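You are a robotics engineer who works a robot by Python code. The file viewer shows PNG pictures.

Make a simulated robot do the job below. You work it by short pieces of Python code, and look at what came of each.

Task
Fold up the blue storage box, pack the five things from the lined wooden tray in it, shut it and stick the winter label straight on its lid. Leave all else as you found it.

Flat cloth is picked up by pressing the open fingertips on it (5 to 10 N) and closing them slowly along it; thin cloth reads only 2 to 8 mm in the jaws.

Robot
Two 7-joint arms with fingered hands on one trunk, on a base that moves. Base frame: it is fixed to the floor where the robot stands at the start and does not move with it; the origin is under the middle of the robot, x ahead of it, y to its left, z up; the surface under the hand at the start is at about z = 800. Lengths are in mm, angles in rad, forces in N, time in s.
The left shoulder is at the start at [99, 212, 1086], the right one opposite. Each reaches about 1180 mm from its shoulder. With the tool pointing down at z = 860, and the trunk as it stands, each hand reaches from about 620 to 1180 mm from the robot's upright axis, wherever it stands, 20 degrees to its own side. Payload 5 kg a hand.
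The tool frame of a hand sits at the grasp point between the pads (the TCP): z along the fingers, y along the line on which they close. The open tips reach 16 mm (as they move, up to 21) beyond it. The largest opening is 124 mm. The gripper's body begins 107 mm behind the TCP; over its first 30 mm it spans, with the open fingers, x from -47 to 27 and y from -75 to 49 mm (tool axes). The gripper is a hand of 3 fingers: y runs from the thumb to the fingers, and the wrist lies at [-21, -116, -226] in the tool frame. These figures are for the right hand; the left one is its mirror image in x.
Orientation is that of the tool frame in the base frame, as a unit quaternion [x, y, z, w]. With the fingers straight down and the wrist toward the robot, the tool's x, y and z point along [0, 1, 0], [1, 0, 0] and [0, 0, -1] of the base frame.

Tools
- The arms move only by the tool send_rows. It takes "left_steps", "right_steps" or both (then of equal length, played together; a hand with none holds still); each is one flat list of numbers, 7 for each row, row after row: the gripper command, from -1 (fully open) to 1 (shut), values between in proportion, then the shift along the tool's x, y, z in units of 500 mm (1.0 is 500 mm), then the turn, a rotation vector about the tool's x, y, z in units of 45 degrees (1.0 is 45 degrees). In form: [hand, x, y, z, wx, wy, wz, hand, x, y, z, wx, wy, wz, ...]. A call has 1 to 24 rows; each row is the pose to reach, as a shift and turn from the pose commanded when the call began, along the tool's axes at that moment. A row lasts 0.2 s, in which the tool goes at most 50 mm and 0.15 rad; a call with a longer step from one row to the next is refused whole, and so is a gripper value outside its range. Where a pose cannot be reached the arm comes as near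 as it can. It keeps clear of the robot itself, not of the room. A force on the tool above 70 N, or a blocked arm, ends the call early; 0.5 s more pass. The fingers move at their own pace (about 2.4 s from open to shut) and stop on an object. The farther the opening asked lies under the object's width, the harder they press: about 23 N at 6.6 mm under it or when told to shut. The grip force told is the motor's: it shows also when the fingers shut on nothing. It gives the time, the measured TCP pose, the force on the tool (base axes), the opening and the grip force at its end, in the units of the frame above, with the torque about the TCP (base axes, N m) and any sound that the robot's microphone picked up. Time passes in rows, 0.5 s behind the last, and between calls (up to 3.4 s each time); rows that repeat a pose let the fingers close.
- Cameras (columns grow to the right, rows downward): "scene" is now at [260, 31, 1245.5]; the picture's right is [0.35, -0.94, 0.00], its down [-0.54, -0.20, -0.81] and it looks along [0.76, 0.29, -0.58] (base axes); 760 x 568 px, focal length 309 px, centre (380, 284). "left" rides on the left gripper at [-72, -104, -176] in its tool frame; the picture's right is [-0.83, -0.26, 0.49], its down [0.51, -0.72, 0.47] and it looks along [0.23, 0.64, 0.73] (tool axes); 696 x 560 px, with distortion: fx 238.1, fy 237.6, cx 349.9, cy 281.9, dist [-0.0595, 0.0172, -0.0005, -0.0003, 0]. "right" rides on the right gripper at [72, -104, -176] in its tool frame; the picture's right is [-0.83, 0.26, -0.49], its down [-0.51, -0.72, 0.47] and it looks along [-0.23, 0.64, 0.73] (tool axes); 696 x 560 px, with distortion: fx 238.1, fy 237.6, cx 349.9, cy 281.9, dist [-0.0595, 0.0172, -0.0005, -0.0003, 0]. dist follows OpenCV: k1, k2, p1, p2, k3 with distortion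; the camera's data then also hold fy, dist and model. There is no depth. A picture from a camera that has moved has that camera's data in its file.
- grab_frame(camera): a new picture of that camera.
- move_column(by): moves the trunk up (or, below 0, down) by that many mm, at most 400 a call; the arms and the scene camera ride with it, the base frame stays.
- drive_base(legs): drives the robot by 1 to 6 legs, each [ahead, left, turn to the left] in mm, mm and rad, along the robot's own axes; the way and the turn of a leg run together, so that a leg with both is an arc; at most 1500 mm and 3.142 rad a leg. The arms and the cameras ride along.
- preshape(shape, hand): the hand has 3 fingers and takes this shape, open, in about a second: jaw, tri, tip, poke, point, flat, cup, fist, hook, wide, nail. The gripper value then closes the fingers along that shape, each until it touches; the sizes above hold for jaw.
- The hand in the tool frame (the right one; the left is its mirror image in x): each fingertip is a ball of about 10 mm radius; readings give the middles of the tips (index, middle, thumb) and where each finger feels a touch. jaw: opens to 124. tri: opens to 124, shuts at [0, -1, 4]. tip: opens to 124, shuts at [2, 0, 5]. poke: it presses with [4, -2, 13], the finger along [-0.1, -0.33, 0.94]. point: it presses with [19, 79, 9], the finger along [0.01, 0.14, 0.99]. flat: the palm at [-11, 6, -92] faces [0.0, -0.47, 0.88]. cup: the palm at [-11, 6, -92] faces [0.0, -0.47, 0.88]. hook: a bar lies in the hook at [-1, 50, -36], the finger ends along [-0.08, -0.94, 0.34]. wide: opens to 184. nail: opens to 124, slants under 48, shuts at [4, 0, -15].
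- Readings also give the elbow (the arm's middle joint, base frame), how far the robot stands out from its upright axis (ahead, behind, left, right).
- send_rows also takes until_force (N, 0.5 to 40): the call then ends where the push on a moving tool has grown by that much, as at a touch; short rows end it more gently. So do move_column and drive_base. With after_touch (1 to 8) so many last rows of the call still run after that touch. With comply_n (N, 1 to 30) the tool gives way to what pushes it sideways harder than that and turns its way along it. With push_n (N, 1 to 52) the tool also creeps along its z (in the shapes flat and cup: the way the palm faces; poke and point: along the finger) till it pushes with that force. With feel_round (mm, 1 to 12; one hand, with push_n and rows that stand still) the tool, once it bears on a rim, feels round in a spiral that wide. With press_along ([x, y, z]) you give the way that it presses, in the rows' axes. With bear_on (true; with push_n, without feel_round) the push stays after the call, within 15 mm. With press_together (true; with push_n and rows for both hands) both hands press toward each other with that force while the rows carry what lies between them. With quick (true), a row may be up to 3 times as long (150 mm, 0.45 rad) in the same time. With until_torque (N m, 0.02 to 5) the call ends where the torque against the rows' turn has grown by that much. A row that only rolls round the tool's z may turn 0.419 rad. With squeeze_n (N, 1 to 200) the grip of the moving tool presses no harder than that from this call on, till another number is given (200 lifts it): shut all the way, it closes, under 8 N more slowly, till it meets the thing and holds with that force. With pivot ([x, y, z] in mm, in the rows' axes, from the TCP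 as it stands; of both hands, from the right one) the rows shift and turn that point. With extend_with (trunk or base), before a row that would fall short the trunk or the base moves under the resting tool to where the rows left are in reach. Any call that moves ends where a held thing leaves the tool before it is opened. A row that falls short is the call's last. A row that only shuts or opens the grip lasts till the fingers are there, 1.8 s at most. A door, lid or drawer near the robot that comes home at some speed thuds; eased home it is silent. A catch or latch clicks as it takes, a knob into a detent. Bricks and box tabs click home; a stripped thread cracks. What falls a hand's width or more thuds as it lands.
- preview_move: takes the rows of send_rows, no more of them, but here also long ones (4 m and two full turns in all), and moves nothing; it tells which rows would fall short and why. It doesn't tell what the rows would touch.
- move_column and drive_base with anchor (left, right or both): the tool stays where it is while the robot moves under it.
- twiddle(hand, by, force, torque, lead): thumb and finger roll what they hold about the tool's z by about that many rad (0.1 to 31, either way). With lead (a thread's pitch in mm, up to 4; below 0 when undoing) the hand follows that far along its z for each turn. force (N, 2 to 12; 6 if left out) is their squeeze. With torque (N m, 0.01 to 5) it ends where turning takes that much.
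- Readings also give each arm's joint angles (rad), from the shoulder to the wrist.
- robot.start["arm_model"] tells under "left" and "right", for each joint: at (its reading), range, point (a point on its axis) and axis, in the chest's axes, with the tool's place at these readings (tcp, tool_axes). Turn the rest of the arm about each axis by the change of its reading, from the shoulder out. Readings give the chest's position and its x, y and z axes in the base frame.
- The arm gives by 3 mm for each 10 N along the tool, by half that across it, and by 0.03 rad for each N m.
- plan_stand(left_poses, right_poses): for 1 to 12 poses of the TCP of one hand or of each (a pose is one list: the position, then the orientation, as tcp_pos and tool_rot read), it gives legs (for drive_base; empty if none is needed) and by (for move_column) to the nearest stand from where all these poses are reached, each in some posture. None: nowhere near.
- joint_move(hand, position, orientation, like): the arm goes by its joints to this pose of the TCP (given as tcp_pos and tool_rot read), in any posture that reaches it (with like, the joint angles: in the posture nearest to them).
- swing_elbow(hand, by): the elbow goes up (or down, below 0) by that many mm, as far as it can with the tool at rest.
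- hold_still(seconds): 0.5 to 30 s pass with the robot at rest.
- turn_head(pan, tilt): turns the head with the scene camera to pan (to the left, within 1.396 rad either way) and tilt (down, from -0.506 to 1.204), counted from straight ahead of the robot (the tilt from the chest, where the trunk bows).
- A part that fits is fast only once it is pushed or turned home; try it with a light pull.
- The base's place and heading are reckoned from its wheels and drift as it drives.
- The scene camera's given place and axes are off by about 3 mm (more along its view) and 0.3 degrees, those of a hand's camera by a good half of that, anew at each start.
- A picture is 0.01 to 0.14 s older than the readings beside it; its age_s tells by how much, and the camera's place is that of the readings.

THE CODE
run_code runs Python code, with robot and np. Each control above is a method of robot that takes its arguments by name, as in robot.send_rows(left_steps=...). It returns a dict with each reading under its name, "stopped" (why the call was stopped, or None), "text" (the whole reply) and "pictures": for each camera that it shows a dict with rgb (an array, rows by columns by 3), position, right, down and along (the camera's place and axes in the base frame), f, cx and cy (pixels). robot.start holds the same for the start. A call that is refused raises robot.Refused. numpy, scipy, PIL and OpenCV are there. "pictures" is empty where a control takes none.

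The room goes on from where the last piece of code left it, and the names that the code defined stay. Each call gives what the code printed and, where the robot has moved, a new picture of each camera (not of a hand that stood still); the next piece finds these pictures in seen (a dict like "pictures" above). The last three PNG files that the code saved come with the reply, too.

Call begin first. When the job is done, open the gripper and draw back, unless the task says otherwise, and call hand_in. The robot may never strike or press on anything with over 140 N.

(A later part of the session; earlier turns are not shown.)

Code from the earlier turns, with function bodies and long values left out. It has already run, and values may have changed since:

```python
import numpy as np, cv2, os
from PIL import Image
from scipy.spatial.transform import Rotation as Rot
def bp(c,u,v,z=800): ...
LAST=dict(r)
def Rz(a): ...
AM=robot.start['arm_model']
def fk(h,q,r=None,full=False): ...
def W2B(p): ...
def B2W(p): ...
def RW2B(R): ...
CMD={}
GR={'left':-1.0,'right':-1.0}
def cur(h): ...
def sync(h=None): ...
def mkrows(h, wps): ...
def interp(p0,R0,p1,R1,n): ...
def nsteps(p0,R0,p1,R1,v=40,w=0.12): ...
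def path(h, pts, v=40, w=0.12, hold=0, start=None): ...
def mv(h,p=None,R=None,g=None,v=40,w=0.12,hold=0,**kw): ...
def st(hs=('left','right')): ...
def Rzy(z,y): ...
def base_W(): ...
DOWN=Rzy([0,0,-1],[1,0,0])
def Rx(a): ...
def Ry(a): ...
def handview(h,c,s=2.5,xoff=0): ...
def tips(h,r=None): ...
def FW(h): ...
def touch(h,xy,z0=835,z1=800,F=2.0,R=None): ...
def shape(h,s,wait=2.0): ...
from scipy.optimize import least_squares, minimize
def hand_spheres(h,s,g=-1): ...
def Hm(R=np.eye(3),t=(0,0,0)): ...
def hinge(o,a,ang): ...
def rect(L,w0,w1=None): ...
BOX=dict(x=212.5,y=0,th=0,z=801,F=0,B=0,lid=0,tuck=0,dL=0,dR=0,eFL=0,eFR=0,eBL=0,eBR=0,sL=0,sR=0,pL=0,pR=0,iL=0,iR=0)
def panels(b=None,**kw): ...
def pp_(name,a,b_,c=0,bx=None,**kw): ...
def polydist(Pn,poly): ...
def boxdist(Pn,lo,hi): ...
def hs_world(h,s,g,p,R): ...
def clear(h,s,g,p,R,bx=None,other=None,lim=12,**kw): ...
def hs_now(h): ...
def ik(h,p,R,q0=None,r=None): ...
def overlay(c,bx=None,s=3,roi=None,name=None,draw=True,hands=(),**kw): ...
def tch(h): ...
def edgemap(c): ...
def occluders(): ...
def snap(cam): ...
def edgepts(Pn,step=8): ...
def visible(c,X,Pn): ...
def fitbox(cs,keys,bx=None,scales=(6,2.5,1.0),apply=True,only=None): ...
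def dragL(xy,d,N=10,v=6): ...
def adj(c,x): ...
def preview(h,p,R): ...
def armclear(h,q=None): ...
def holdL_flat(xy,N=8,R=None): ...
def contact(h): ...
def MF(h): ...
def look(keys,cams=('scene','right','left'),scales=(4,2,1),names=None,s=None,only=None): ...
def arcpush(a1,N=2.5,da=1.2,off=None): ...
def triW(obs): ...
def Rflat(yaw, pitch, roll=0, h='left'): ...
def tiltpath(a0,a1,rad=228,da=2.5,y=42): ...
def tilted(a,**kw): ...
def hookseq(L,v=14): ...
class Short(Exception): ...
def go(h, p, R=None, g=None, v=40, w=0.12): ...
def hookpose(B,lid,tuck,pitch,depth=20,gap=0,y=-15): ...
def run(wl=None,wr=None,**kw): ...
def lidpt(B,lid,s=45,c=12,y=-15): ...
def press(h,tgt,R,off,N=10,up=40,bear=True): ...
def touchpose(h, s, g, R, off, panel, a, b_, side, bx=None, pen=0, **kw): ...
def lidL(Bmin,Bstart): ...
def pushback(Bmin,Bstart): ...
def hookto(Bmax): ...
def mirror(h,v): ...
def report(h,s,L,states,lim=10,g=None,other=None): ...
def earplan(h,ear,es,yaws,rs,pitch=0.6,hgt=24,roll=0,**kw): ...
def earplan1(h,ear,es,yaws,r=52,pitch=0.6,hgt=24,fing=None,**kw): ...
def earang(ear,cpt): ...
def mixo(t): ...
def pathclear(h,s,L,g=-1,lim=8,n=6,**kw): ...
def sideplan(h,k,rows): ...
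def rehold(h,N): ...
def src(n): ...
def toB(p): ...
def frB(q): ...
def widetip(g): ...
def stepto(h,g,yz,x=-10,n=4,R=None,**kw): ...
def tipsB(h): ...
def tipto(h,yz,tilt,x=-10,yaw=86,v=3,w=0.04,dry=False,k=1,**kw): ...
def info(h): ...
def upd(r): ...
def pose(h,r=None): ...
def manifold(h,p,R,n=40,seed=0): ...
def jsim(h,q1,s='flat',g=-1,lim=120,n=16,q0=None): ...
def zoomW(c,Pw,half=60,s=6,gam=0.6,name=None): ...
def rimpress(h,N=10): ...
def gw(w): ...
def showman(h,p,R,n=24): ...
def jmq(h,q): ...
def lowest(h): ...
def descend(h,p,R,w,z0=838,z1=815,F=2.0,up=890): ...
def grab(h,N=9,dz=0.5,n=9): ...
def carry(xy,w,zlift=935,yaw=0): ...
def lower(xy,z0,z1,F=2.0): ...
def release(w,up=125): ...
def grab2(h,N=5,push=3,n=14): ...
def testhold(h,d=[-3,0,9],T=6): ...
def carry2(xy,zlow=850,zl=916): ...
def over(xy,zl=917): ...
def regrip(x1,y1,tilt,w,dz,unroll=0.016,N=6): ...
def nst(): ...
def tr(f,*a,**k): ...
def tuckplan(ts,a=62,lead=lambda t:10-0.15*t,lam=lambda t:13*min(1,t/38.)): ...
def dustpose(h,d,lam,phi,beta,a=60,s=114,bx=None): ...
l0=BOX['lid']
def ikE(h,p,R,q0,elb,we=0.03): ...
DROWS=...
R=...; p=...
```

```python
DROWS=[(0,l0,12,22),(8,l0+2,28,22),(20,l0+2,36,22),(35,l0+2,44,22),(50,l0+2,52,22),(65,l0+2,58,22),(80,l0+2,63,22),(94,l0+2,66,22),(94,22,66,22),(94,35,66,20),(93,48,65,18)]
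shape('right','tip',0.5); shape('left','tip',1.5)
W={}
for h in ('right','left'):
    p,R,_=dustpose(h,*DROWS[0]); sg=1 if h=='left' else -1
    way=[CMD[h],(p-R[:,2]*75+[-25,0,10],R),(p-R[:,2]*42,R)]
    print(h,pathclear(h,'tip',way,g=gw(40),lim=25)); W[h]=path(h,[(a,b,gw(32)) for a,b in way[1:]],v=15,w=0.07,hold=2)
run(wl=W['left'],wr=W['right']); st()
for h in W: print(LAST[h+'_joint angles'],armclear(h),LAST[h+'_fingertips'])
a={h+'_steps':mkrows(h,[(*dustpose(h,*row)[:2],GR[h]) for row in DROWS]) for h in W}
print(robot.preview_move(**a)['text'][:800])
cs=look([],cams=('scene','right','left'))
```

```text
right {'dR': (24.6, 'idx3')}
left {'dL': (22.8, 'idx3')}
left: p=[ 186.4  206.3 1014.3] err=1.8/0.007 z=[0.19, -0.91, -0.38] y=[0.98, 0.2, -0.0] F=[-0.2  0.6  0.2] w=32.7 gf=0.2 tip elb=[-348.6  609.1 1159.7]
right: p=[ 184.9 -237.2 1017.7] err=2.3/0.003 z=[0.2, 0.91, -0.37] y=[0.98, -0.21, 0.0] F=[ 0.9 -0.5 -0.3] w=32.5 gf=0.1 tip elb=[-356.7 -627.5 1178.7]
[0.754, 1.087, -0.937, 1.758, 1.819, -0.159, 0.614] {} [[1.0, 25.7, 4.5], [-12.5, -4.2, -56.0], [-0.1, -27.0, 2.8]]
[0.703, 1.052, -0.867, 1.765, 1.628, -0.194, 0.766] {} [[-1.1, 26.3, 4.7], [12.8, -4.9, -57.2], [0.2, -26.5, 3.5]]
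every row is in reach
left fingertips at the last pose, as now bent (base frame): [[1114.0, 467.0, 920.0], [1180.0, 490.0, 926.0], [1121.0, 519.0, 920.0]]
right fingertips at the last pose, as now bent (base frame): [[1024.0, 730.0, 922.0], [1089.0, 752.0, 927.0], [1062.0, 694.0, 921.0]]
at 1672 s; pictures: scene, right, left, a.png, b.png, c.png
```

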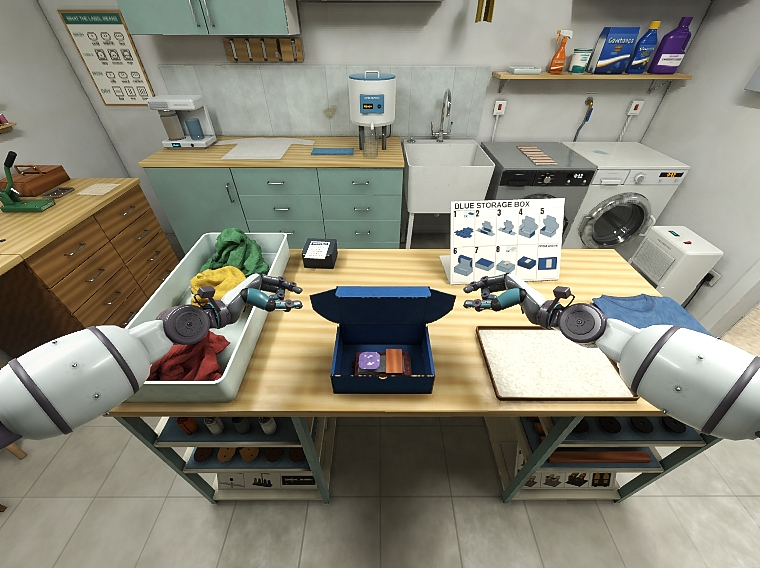

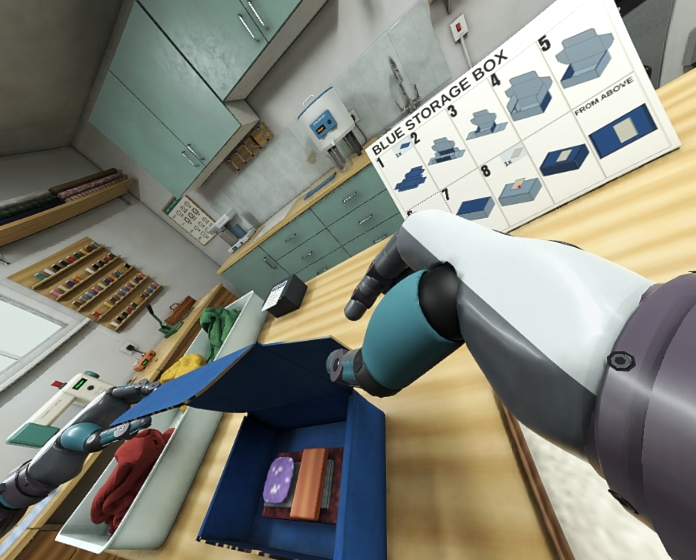

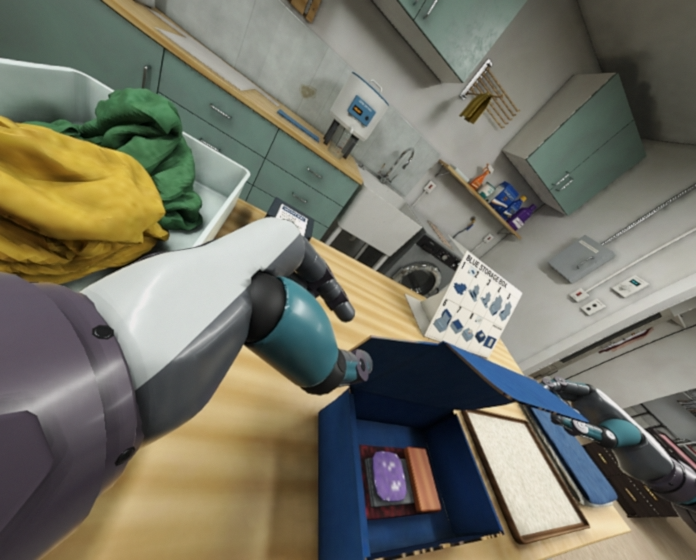

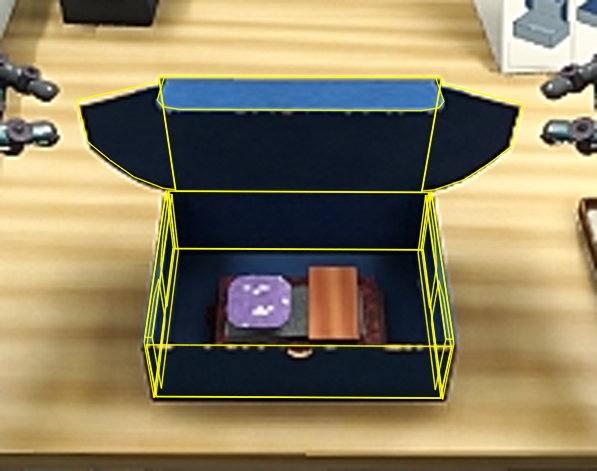

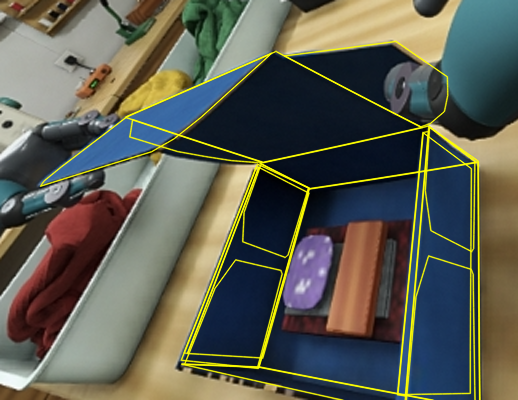

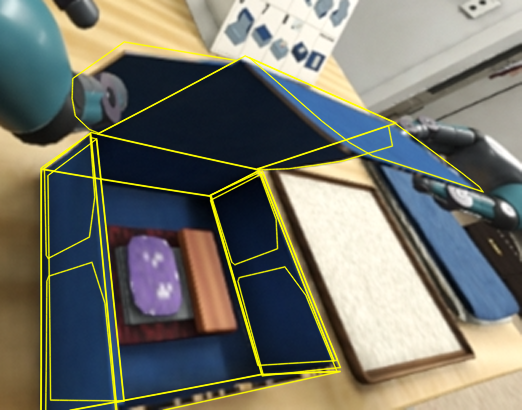

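```python
for h in ('right','left'):
    upd(robot.swing_elbow(hand=h,by=-185)); print(LAST[h+'_joint angles'],B2W(LAST[h+'_elbow']),armclear(h))
def both(rows,v=4,w=0.04,hold=1,g=None,**kw):
    # rows: list of {h:(p,R)}; same number of steps for both hands
    W={h:[] for h in rows[0]}; prev={h:CMD[h] for h in W}
    for row in rows:
        n=max(nsteps(*prev[h],*row[h],v,w) for h in W)
        for h in W:
            W[h]+=[(a,b,GR[h] if g is None else g) for a,b in interp(np.array(prev[h][0],float),prev[h][1],np.array(row[h][0],float),row[h][1],n)]; prev[h]=row[h]
    for h in W: W[h]+=[W[h][-1]]*hold
    return run(wl=W.get('left'),wr=W.get('right'),**kw)
OFF={'left':np.zeros(3),'right':np.zeros(3)}
def drow(row): return {h:(dustpose(h,*row)[0]+OFF[h],dustpose(h,*row)[1]) for h in ('left','right')}
def dst():
    for h in ('left','right'): print('  ',h,'F',FW(h),'w',LAST[h+'_grip_width'],'gf',LAST[h+'_grip_force'],LAST.get(h+'_touch'),'err',cur(h)[0]-CMD[h][0])
sync()
r=both([drow(DROWS[0])],v=4,hold=2,until_force=2); print(r['stopped']); sync(); both([drow(DROWS[0])],hold=2); dst()
both([drow(DROWS[0])],hold=8,g=1,squeeze_n=14); dst()
cs=look([],cams=('scene','right','left'))
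```

```text
[0.346, 0.607, -0.108, 1.758, 1.347, -0.742, 0.62] [-407.6 -488.5  987.7] {}
[0.34, 0.56, -0.086, 1.765, 1.295, -0.78, 0.628] [-396.8  457.   978.6] {}
None
   left F [-0.3  1.2  0.8] w 32.7 gf 0.1 None err [ 0.7  0.3 -0. ]
   right F [0.  0.1 0.6] w 32.5 gf 0.2 None err [ 0.1 -0.8  0.8]
   left F [ 0.1 -2.4  0.2] w 0.0 gf 13.6 [[-1.9, 0.7, 4.0], None, [-1.7, -2.7, 4.2]] err [0.3 0.1 0.6]
   right F [-0.5  2.4 -0.5] w 0.6 gf 14.2 [[3.1, 2.3, 4.0], None, [1.5, -0.8, 3.1]] err [ 0.6 -0.7  0.8]
at 1683 s; pictures: scene, right, left, a.png, b.png, c.png
```

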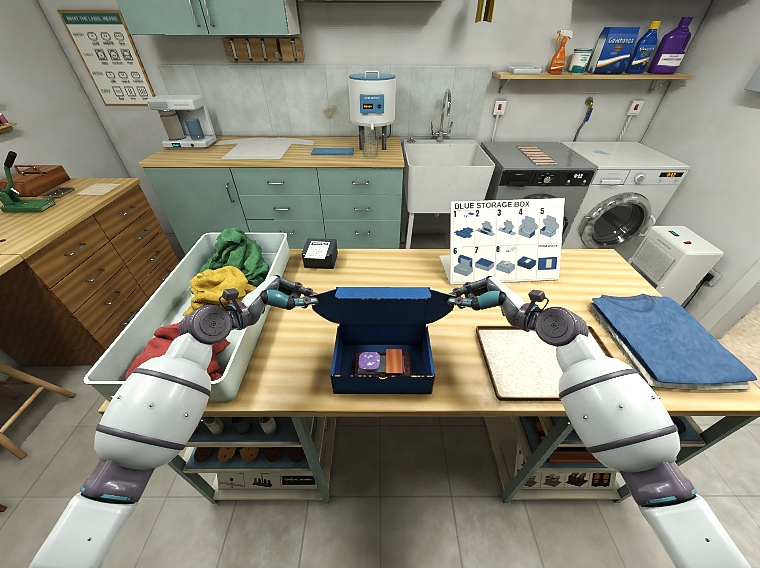

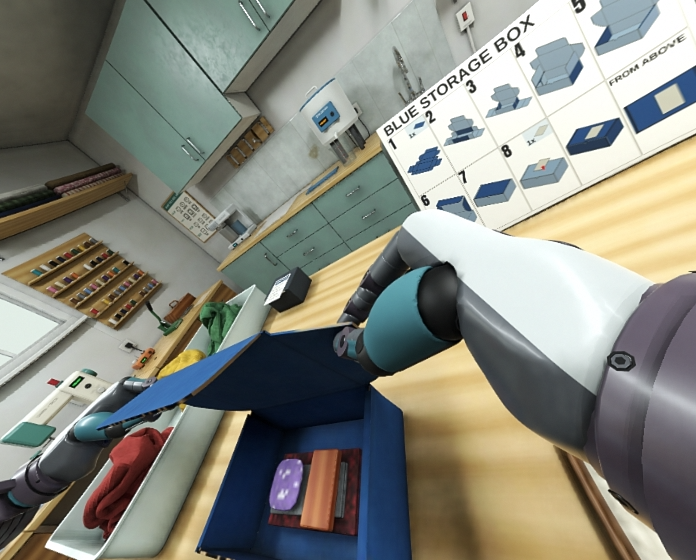

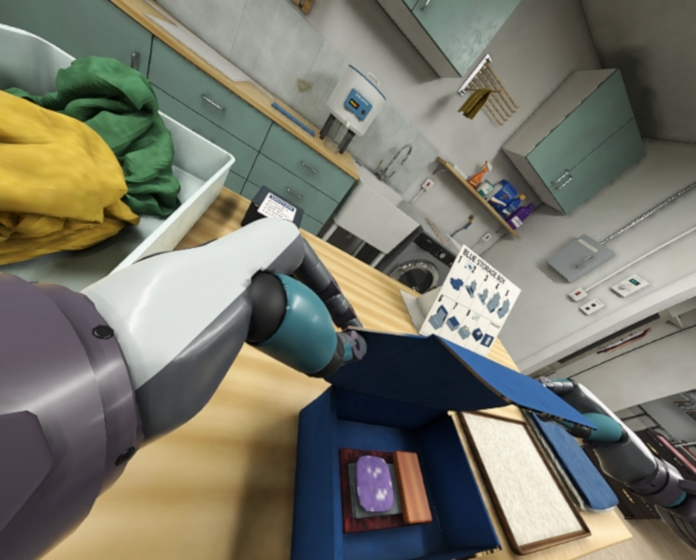

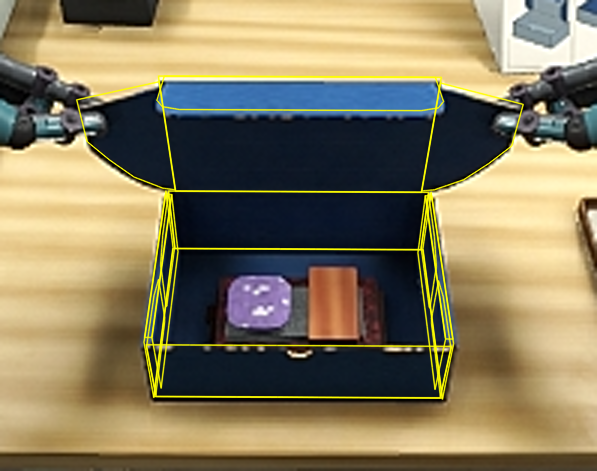

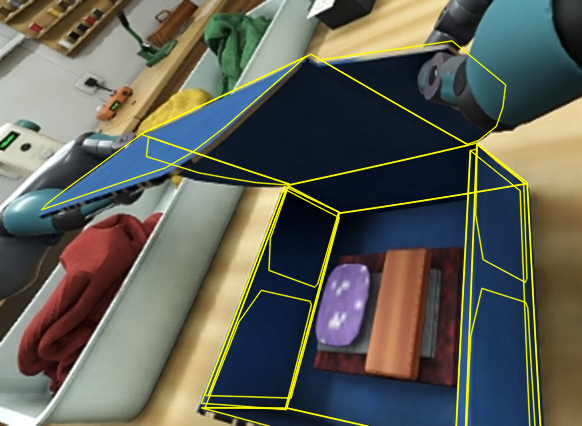

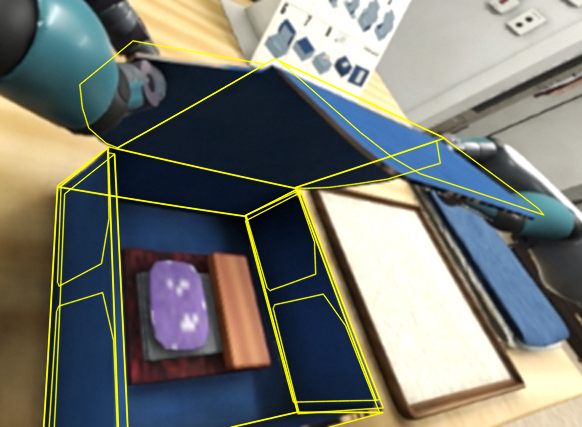

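```python
for i in (1,2,3):
    both([drow(DROWS[i])],v=3,w=0.03); print(DROWS[i]); dst()
    if max(np.linalg.norm(FW(h)) for h in OFF)>13: break
BOX.update(dL=DROWS[i][0]-5,dR=DROWS[i][0]-5,lid=DROWS[i][1]+2)
B1=dict(BOX)
cs=look(['lid','dL','dR','x','y','th'],cams=('scene','right'),scales=(4,2,1))
```

```text
(8, np.float64(9.701725955807385), 28, 22)
   left F [-0.4 -4.   0.3] w 0.0 gf 14.0 [[-2.2, 0.0, 3.2], None, [-1.8, -3.8, 5.5]] err [-0.4  0.4  0.3]
   right F [ 0.8  3.4 -0.2] w 0.0 gf 13.9 [[1.9, 3.7, 3.0], None, [3.0, -1.1, 4.9]] err [-0.9  0.4  1.8]
(20, np.float64(9.701725955807385), 36, 22)
   left F [-0.   2.8  0.7] w 0.0 gf 14.3 [[-1.7, 0.8, 3.6], None, [-1.7, -3.3, 4.9]] err [-0.3  0.7  0.1]
   right F [-0.3 -2.7  0. ] w 0.0 gf 14.4 [[2.3, 2.6, 2.3], None, [3.0, -1.0, 5.1]] err [ 0.4 -2.2  0.2]
(35, np.float64(9.701725955807385), 44, 22)
   left F [-0.7  4.8  1.1] w 0.0 gf 14.0 [[-1.6, 1.9, 4.1], None, [-1.4, -1.7, 4.3]] err [-0.9  2.9  1. ]
   right F [-0.6 -5.3  0.2] w 0.0 gf 14.2 [[2.0, 3.4, 4.8], None, [2.8, -0.6, 4.8]] err [-1.6 -3.6  1.5]
{'lid': 10.0, 'dL': 27.6, 'dR': 28.7, 'x': 110.3, 'y': -15.0, 'th': -0.0102} cost 0.19
at 1689 s; pictures: scene, right, left, a.png, b.png
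```

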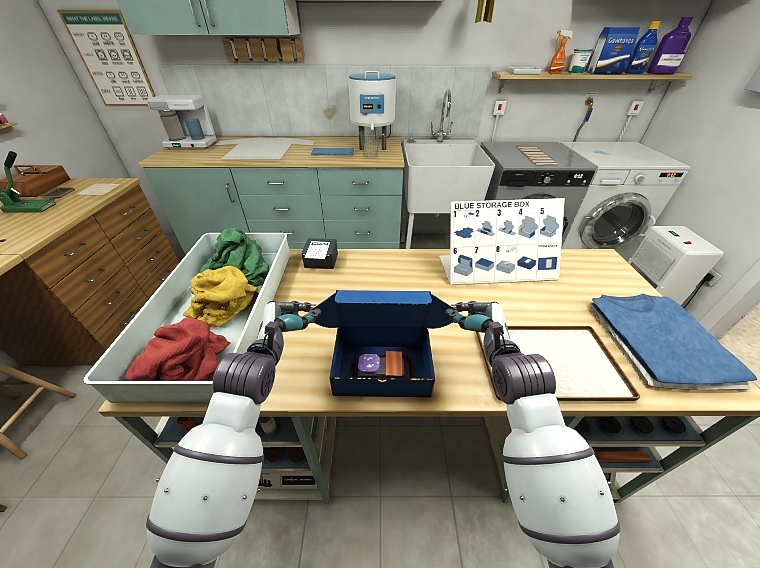

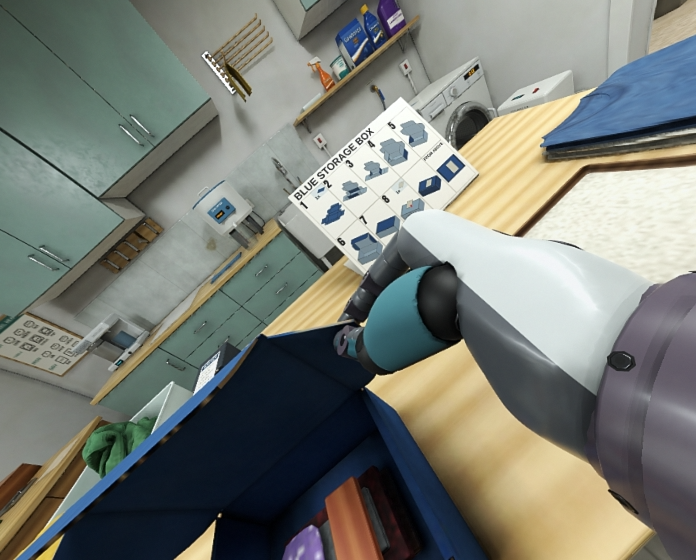

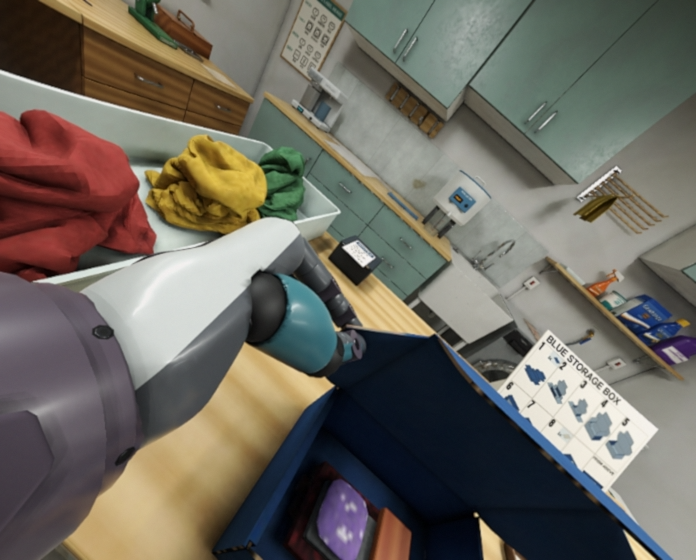

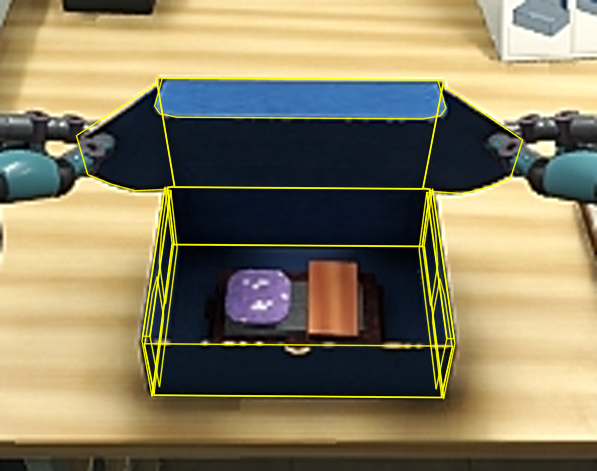

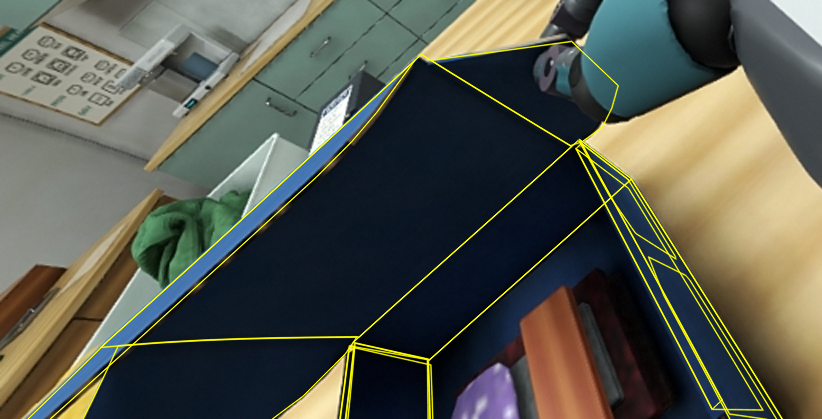

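```python
GP={}
def gripnow():
    Pn=panels()
    for h,nm,sg in (('left','dL',1),('right','dR',-1)):
        p,R=cur(h); t=LAST[h+'_touch']; c=p+R@((np.array(t[0])+np.array(t[2]))/2); T=Pn[nm][0]; q=(c-T[:3,3])@T[:3,:3]
        GP[h]=(q[0],-sg*q[1],q[2]); print(h,'a,s,n',np.round(GP[h],1))
gripnow()
def drow(row):
    o={}
    for h in ('left','right'):
        p,R,_=dustpose(h,*row,a=GP[h][0],s=GP[h][1]); o[h]=(p+OFF[h],R)
    return o
for h in OFF: print(h,drow((BOX['dL' if h=='left' else 'dR'],BOX['lid'],44,22))[h][0]-cur(h)[0])
```

```text
left a,s,n [ 57.1 115.3  -2.7]
right a,s,n [ 56.9 116.1  -6.2]
left [-2.1 -1.3  1.2]
right [-3.5  2.9  1.3]
at 1689 s; pictures: none, as the robot has not moved
```

```python
BOX['x']+=4.5
GP={'left':(58.5,115.5,0),'right':(58.5,115.5,0)}
l1=BOX['lid']
for row in [(50,l1,52,22),(65,l1,58,22),(80,l1,63,22)]:
    both([drow(row)],v=3,w=0.03); print(row); dst()
    if max(np.linalg.norm(FW(h)) for h in OFF)>13: break
BOX.update(dL=row[0]-2,dR=row[0]-2)
cs=look(['lid','dL','dR','x','y','th'],cams=('scene','right'),scales=(3,1.5,1)); gripnow()
```

```text
(50, np.float64(9.971763010459993), 52, 22)
   left F [0.1 2.7 0.3] w 0.0 gf 14.0 [[-3.4, -0.7, 5.0], None, [-0.3, -1.8, 3.4]] err [-1.4  1.7  1.5]
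   right F [ 0.5 -3.1  0.8] w 0.0 gf 13.4 [[2.5, 2.5, 4.8], None, [2.2, -0.4, 4.1]] err [ 0.1 -2.2  2.2]
(65, np.float64(9.971763010459993), 58, 22)
   left F [1.  2.9 0.4] w 0.0 gf 13.9 [[-3.9, 1.5, 6.3], None, [-0.9, -2.1, 1.9]] err [-1.5  1.1  1.2]
   right F [-1.2 -4.1  0.1] w 0.0 gf 14.1 [[4.8, 2.6, 5.8], None, [2.7, 0.3, 2.7]] err [ 0.1 -1.9  1.8]
(80, np.float64(9.971763010459993), 63, 22)
   left F [0.  4.  0.6] w 0.0 gf 14.4 [[-3.9, 0.5, 6.8], None, [-0.6, -3.4, 1.3]] err [-0.3  2.   2.9]
   right F [-1.3 -3.2  0.1] w 0.0 gf 13.8 [[4.0, 3.3, 7.2], None, [1.6, -2.6, 2.0]] err [ 0.4 -1.9  2.7]
{'lid': 8.8, 'dL': 93.9, 'dR': 80.7, 'x': 108.7, 'y': -12.6, 'th': -0.0174} cost 0.21
left a,s,n [ 53.9 118.8 -12.2]
right a,s,n [ 52.2 118.4  -5.7]
at 1694 s; pictures: scene, right, left, a.png, b.png
```

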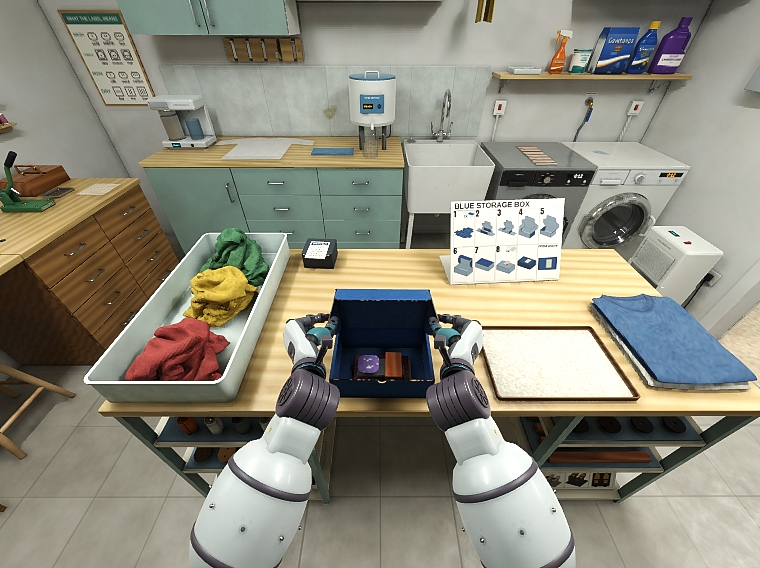

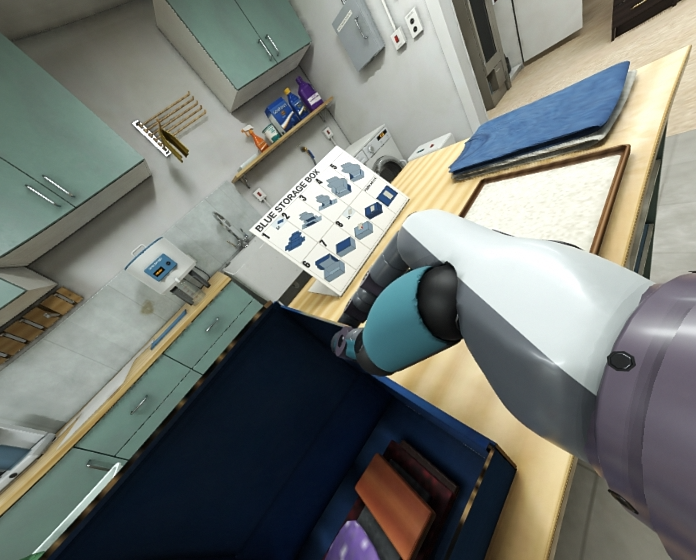

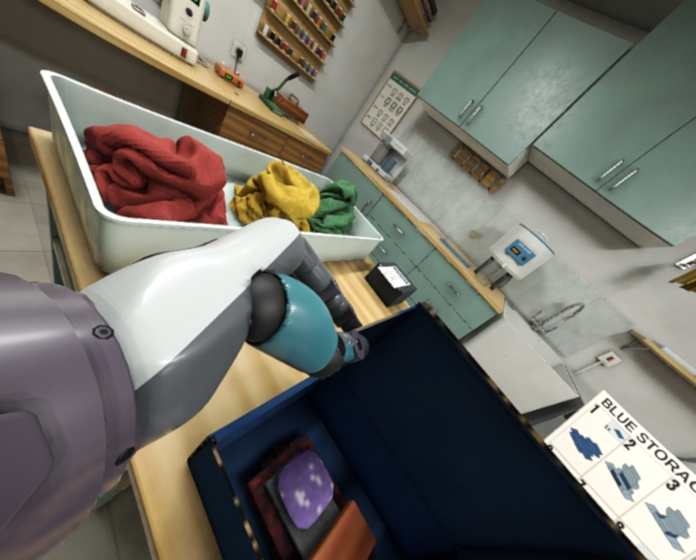

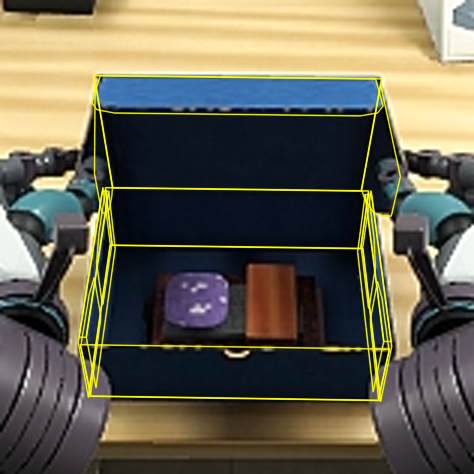

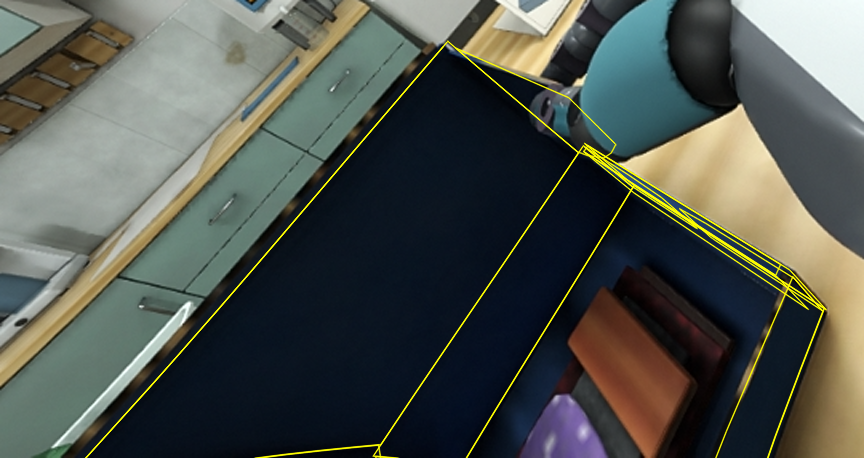

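```python
def dsolve():
    TL=panels()['lid'][0]
    for h,nm,sg in (('left','dL',1),('right','dR',-1)):
        p,R=cur(h); t=LAST[h+'_touch']; c=p+R@((np.array(t[0])+np.array(t[2]))/2); q=(c-TL[:3,3])@TL[:3,:3]
        out=sg*q[1]-119; BOX[nm]=float(np.degrees(np.arctan2(q[2],out))); GP[h]=(float(np.hypot(out,q[2])),float(q[0]),0)
        print(h,'d',round(BOX[nm],1),'a,s',np.round(GP[h][:2],1),'boxy',toB(c))
BOX.update(dL=78,dR=78)
cs={k:snap(k) for k in ('scene','right')}
fitbox(list(cs.values()),['x','y','th','lid','tuck'],scales=(2,1),only=['base','F','lid','tuck','sL','sR'])
dsolve()
im,_=overlay(cs['scene'],s=7,roi=(310,280,455,405),draw=False); Image.fromarray((255*(im/255.)**0.55).astype(np.uint8)).save('a.png')
overlay(cs['scene'],s=7,roi=(310,280,455,405),name='b.png');
```

```text
{'x': 106.7, 'y': -11.9, 'th': -0.0168, 'lid': 8.3, 'tuck': 61.3} cost 0.16
left d 81.7 a,s [ 54.3 118.1] boxy [ 18.2 126.8 195. ]
right d 73.5 a,s [ 51.9 117.7] boxy [  22.2 -133.7  195.1]
at 1694 s; pictures: a.png, b.png
```

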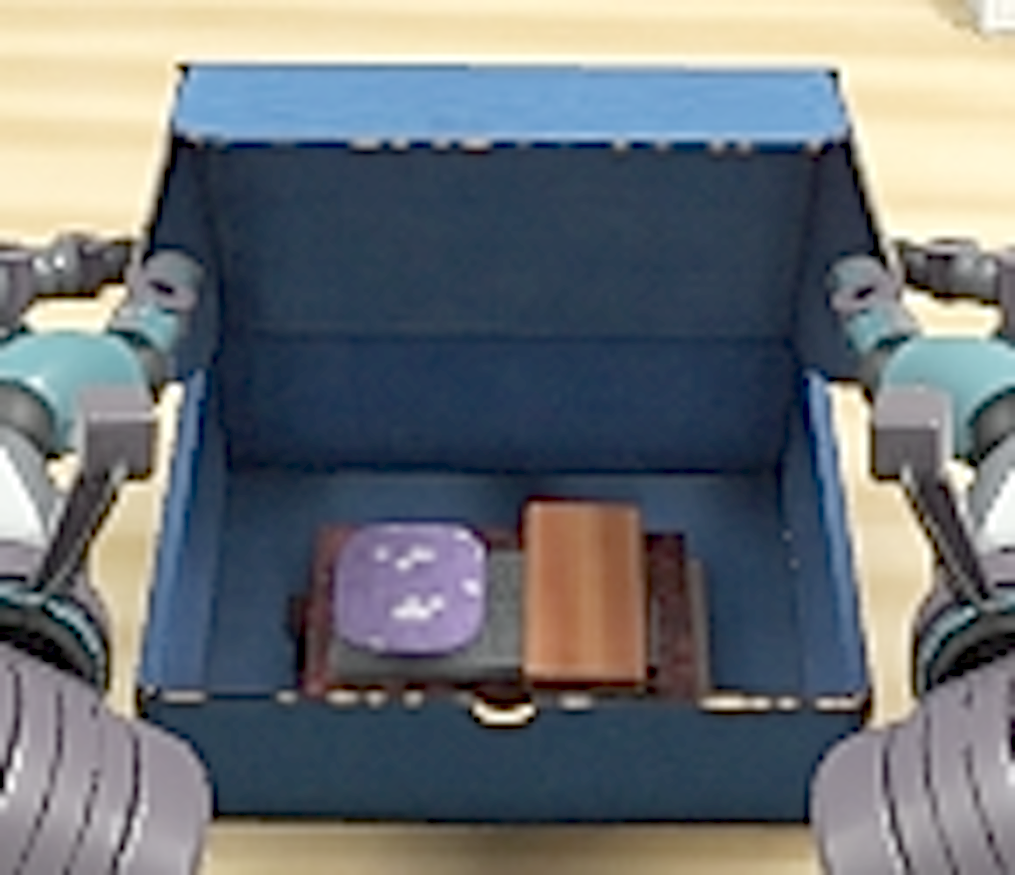

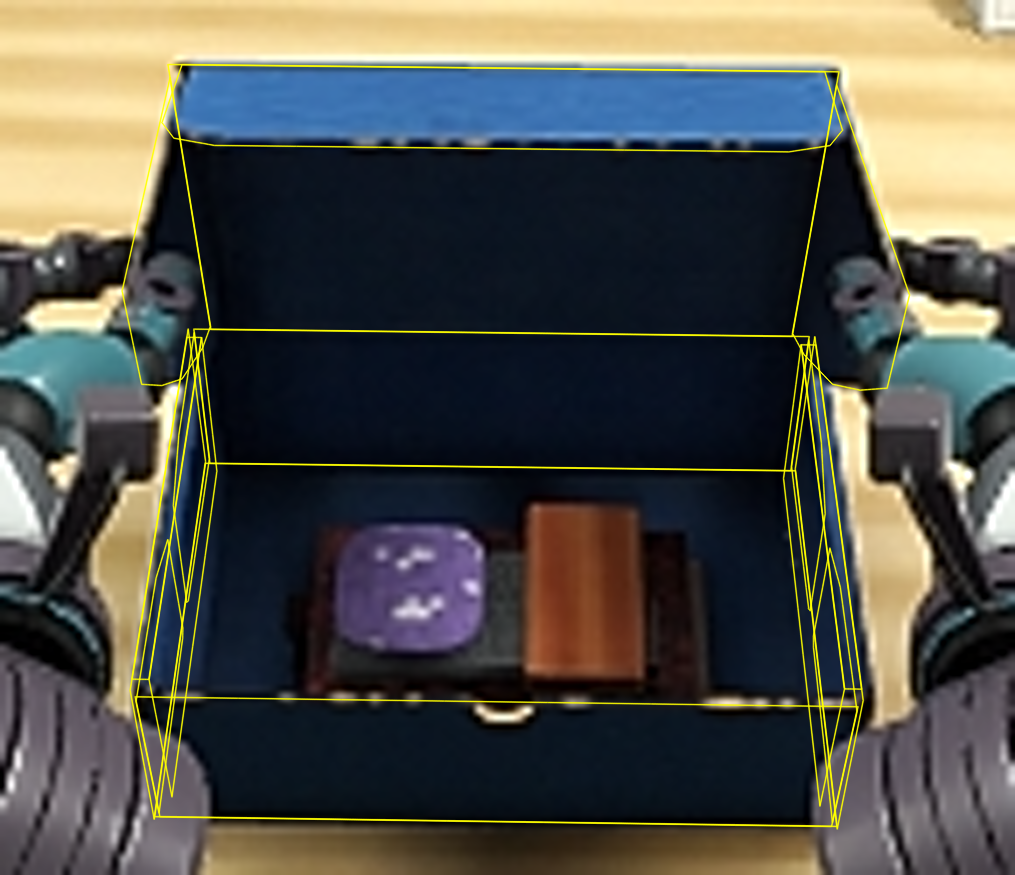

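```python
c=cs['scene']
for u,v in ((165,382),(862,385)): print(toB(B2W(bp(c,u/7+310,v/7+280,946))))
for u,v in ((140,692),(870,700)): print('front top corner',toB(B2W(bp(c,u/7+310,v/7+280,887))))
BOX['y']=-14.3; dsolve()
l1=BOX['lid']
base={h:CMD[h] for h in OFF}; d0=(BOX['dL']+BOX['dR'])/2; a0=np.mean([GP[h][0] for h in GP]); s0=np.mean([GP[h][1] for h in GP])
GP={h:(a0,s0,0) for h in GP}; OFF={h:np.zeros(3) for h in GP}
r0=drow((d0,l1,63,22)); OFF={h:CMD[h][0]-r0[h][0] for h in GP}; print(OFF,d0)
both([drow((d0+12,l1,66,22))],v=2,w=0.02,hold=2); dst(); dsolve()
c=snap('scene'); im,_=overlay(c,s=7,roi=(310,280,455,405),draw=False); Image.fromarray((255*(im/255.)**0.5).astype(np.uint8)).save('a.png')
for h,n in (('right','b'),('left','c')):
    c=snap(h); x0=270 if h=='right' else 150
    im=cv2.resize(c['rgb'][280:540,x0:x0+280],None,fx=3.5,fy=3.5,interpolation=cv2.INTER_CUBIC); Image.fromarray((255*(im/255.)**0.5).astype(np.uint8)).save(n+'.png')
```

```text
[  5.1 121.5 145. ]
[   7.7 -131.7  145. ]
front top corner [-85.1 124.2  86. ]
front top corner [ -84.3 -130.4   86. ]
left d 79.2 a,s [ 54.7 118.1] boxy [ 18.2 129.2 195. ]
right d 76.1 a,s [ 51.3 117.7] boxy [  22.1 -131.4  195.1]
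{'left': array([-1.4, -1.7, -5.2]), 'right': array([ 0.4,  0.7, -5.2])} 77.65071080053515
   left F [1.1 6.1 1.8] w 0.0 gf 13.7 [[-5.1, 2.6, 7.8], None, [-0.7, -5.2, -1.3]] err [-0.2  2.6  2.1]
   right F [-1.6 -4.3  1.2] w 0.0 gf 14.5 [[4.0, 3.0, 7.1], None, [0.7, -3.0, -1.1]] err [-1.5 -2.3  1.9]
left d 89.9 a,s [ 55.1 118.3] boxy [ 16.8 119.1 195. ]
right d 87.7 a,s [ 54.7 117.6] boxy [  17.4 -121.2  194.4]
at 1696 s; pictures: scene, right, left, a.png, b.png, c.png
```

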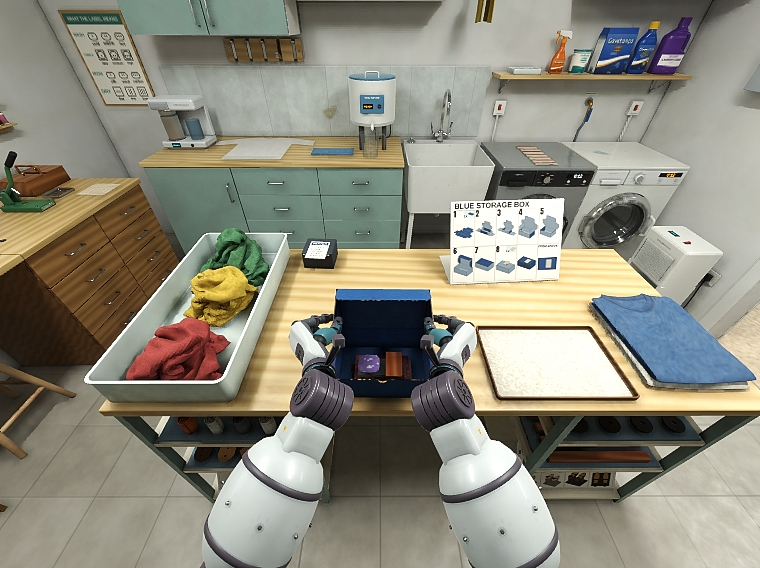

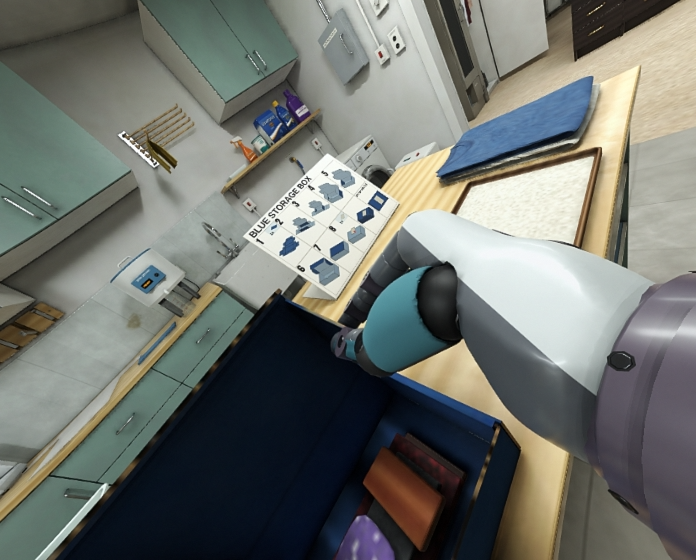

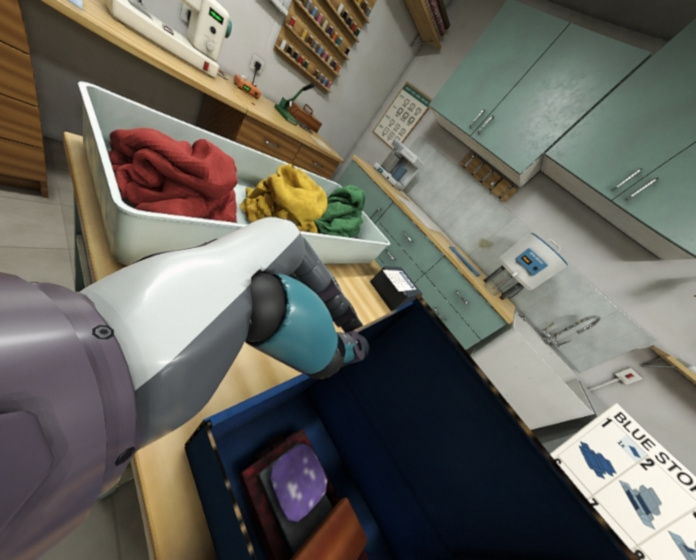

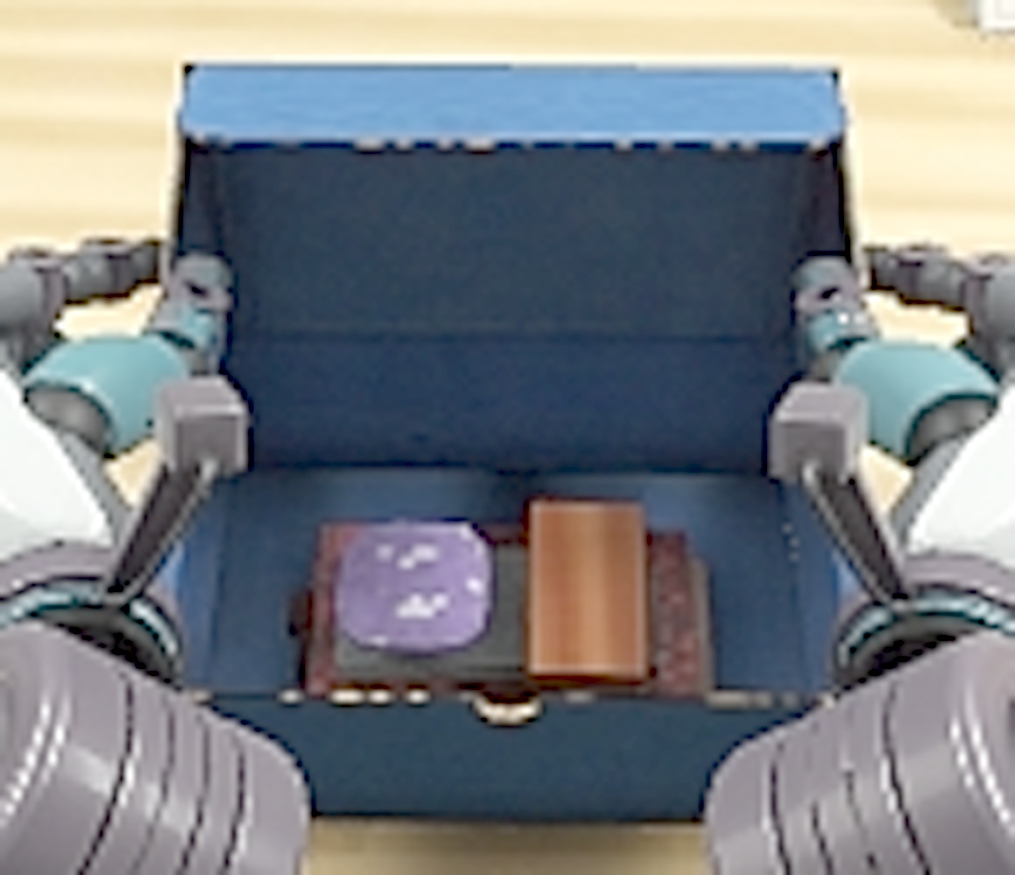

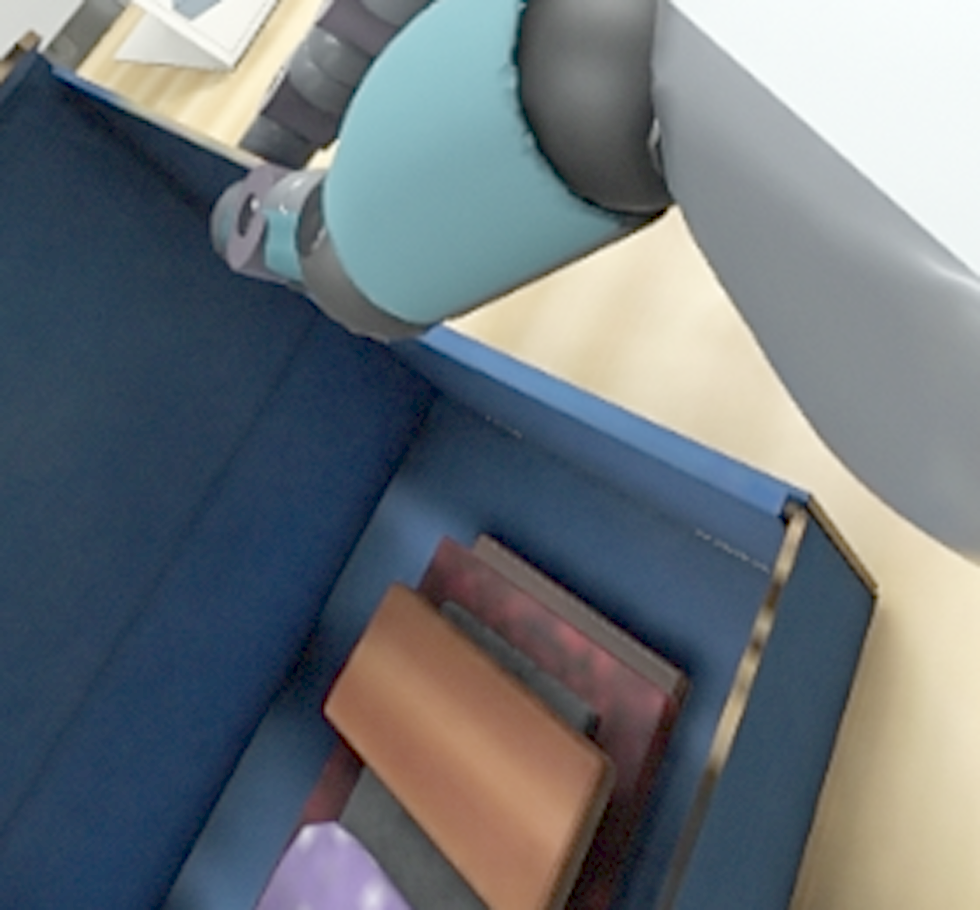

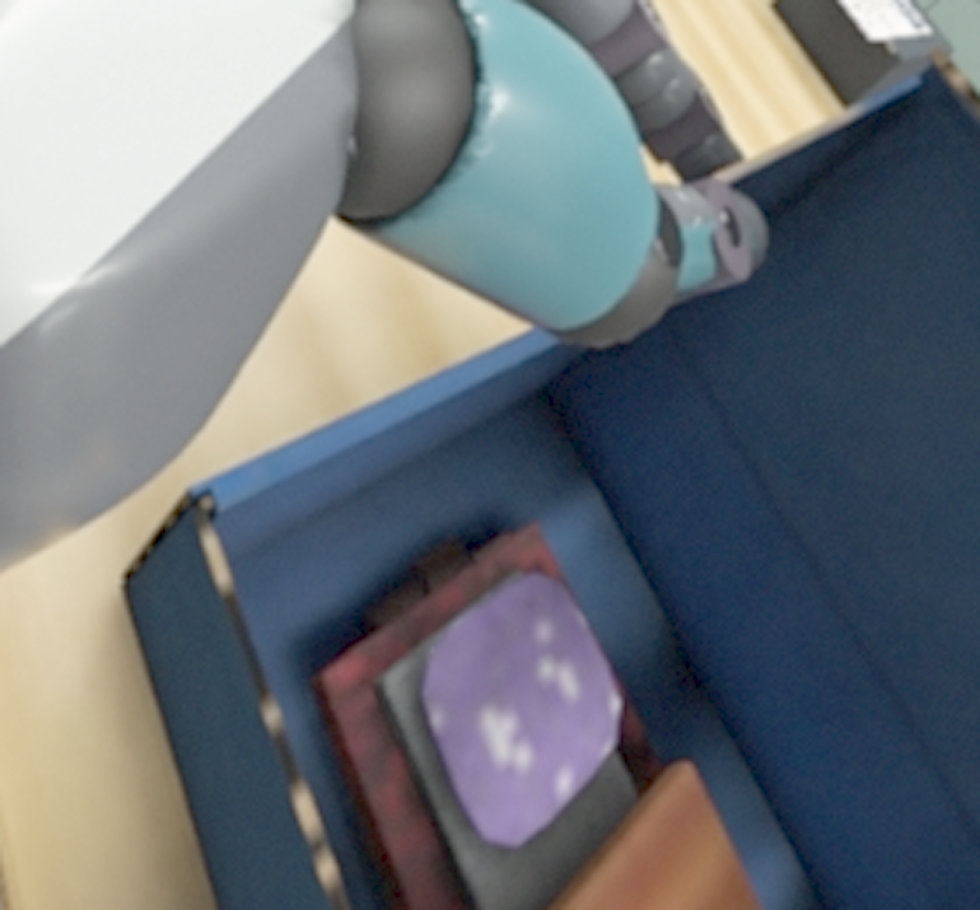

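```python
dd=d0+14
for lam,be in ((l1,22),(16,22),(24,22),(32,21)):
    both([drow((dd,lam,66,be))],v=2.5,w=0.02,hold=1); print(lam); dst()
    if max(abs(FW(h)[2]) for h in OFF)>6: break
BOX.update(lid=lam,dL=91,dR=91)
cs={k:snap(k) for k in ('scene','right')}
fitbox(list(cs.values()),['x','y','th','lid','tuck'],scales=(3,1.5,1),only=['base','F','lid','tuck','sL','sR']); GPk=dict(GP); dsolve(); GP=GPk
overlay(cs['scene'],s=6,roi=(310,280,455,405),name='a.png')
for h,n in (('right','b'),('left','c')):
    c=snap(h); x0=250 if h=='right' else 170
    im=cv2.resize(c['rgb'][260:520,x0:x0+280],None,fx=3.5,fy=3.5,interpolation=cv2.INTER_CUBIC); Image.fromarray((255*(im/255.)**0.5).astype(np.uint8)).save(n+'.png')
```

```text
8.319103539067317
   left F [1.3 5.9 1.2] w 0.0 gf 14.2 [[-5.9, 2.5, 8.0], None, [-1.2, -5.6, -3.1]] err [0.2 2.1 1.5]
   right F [-0.3 -5.2 -0.1] w 0.0 gf 14.1 [[3.6, 3.3, 7.9], None, [0.6, -3.8, -1.8]] err [ 0.1 -2.8  1.7]
16
   left F [0.8 4.7 2.2] w 0.0 gf 14.1 [[-4.5, 1.8, 8.0], None, [-0.3, -6.3, -2.0]] err [0.7 2.6 2.4]
   right F [ 0.3 -4.3  1.6] w 0.0 gf 14.2 [[4.5, 3.5, 7.7], None, [0.6, -5.6, -2.5]] err [ 0.6 -1.3  2.6]
24
   left F [-1.9  4.9  3.4] w 0.0 gf 13.8 [[-4.8, 1.3, 7.2], None, [1.1, -7.3, -3.3]] err [-1.5  0.9  1.6]
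   right F [ 0.5 -4.6  1.5] w 0.0 gf 13.9 [[5.1, 2.7, 8.5], None, [0.1, -4.7, -3.3]] err [-2.  -2.6  4.4]
32
   left F [-1.   4.8  4.7] w 0.0 gf 14.1 [[-4.0, 2.9, 8.2], None, [1.4, -6.7, -4.5]] err [0.1 1.6 3.9]
   right F [ 0.1 -5.1  1.1] w 0.0 gf 14.2 [[5.7, 3.5, 8.6], None, [-1.1, -4.9, -2.5]] err [-1.9 -4.   4.4]
{'x': 105.0, 'y': -15.6, 'th': 0.0076, 'lid': 29.1, 'tuck': 61.8} cost 0.16
left d 90.6 a,s [ 59.9 115.8] boxy [-21.2 118.3 159.1]
right d 90.5 a,s [ 62.6 117.9] boxy [ -24.5 -118.5  159.7]
at 1703 s; pictures: scene, right, left, a.png, b.png, c.png
```

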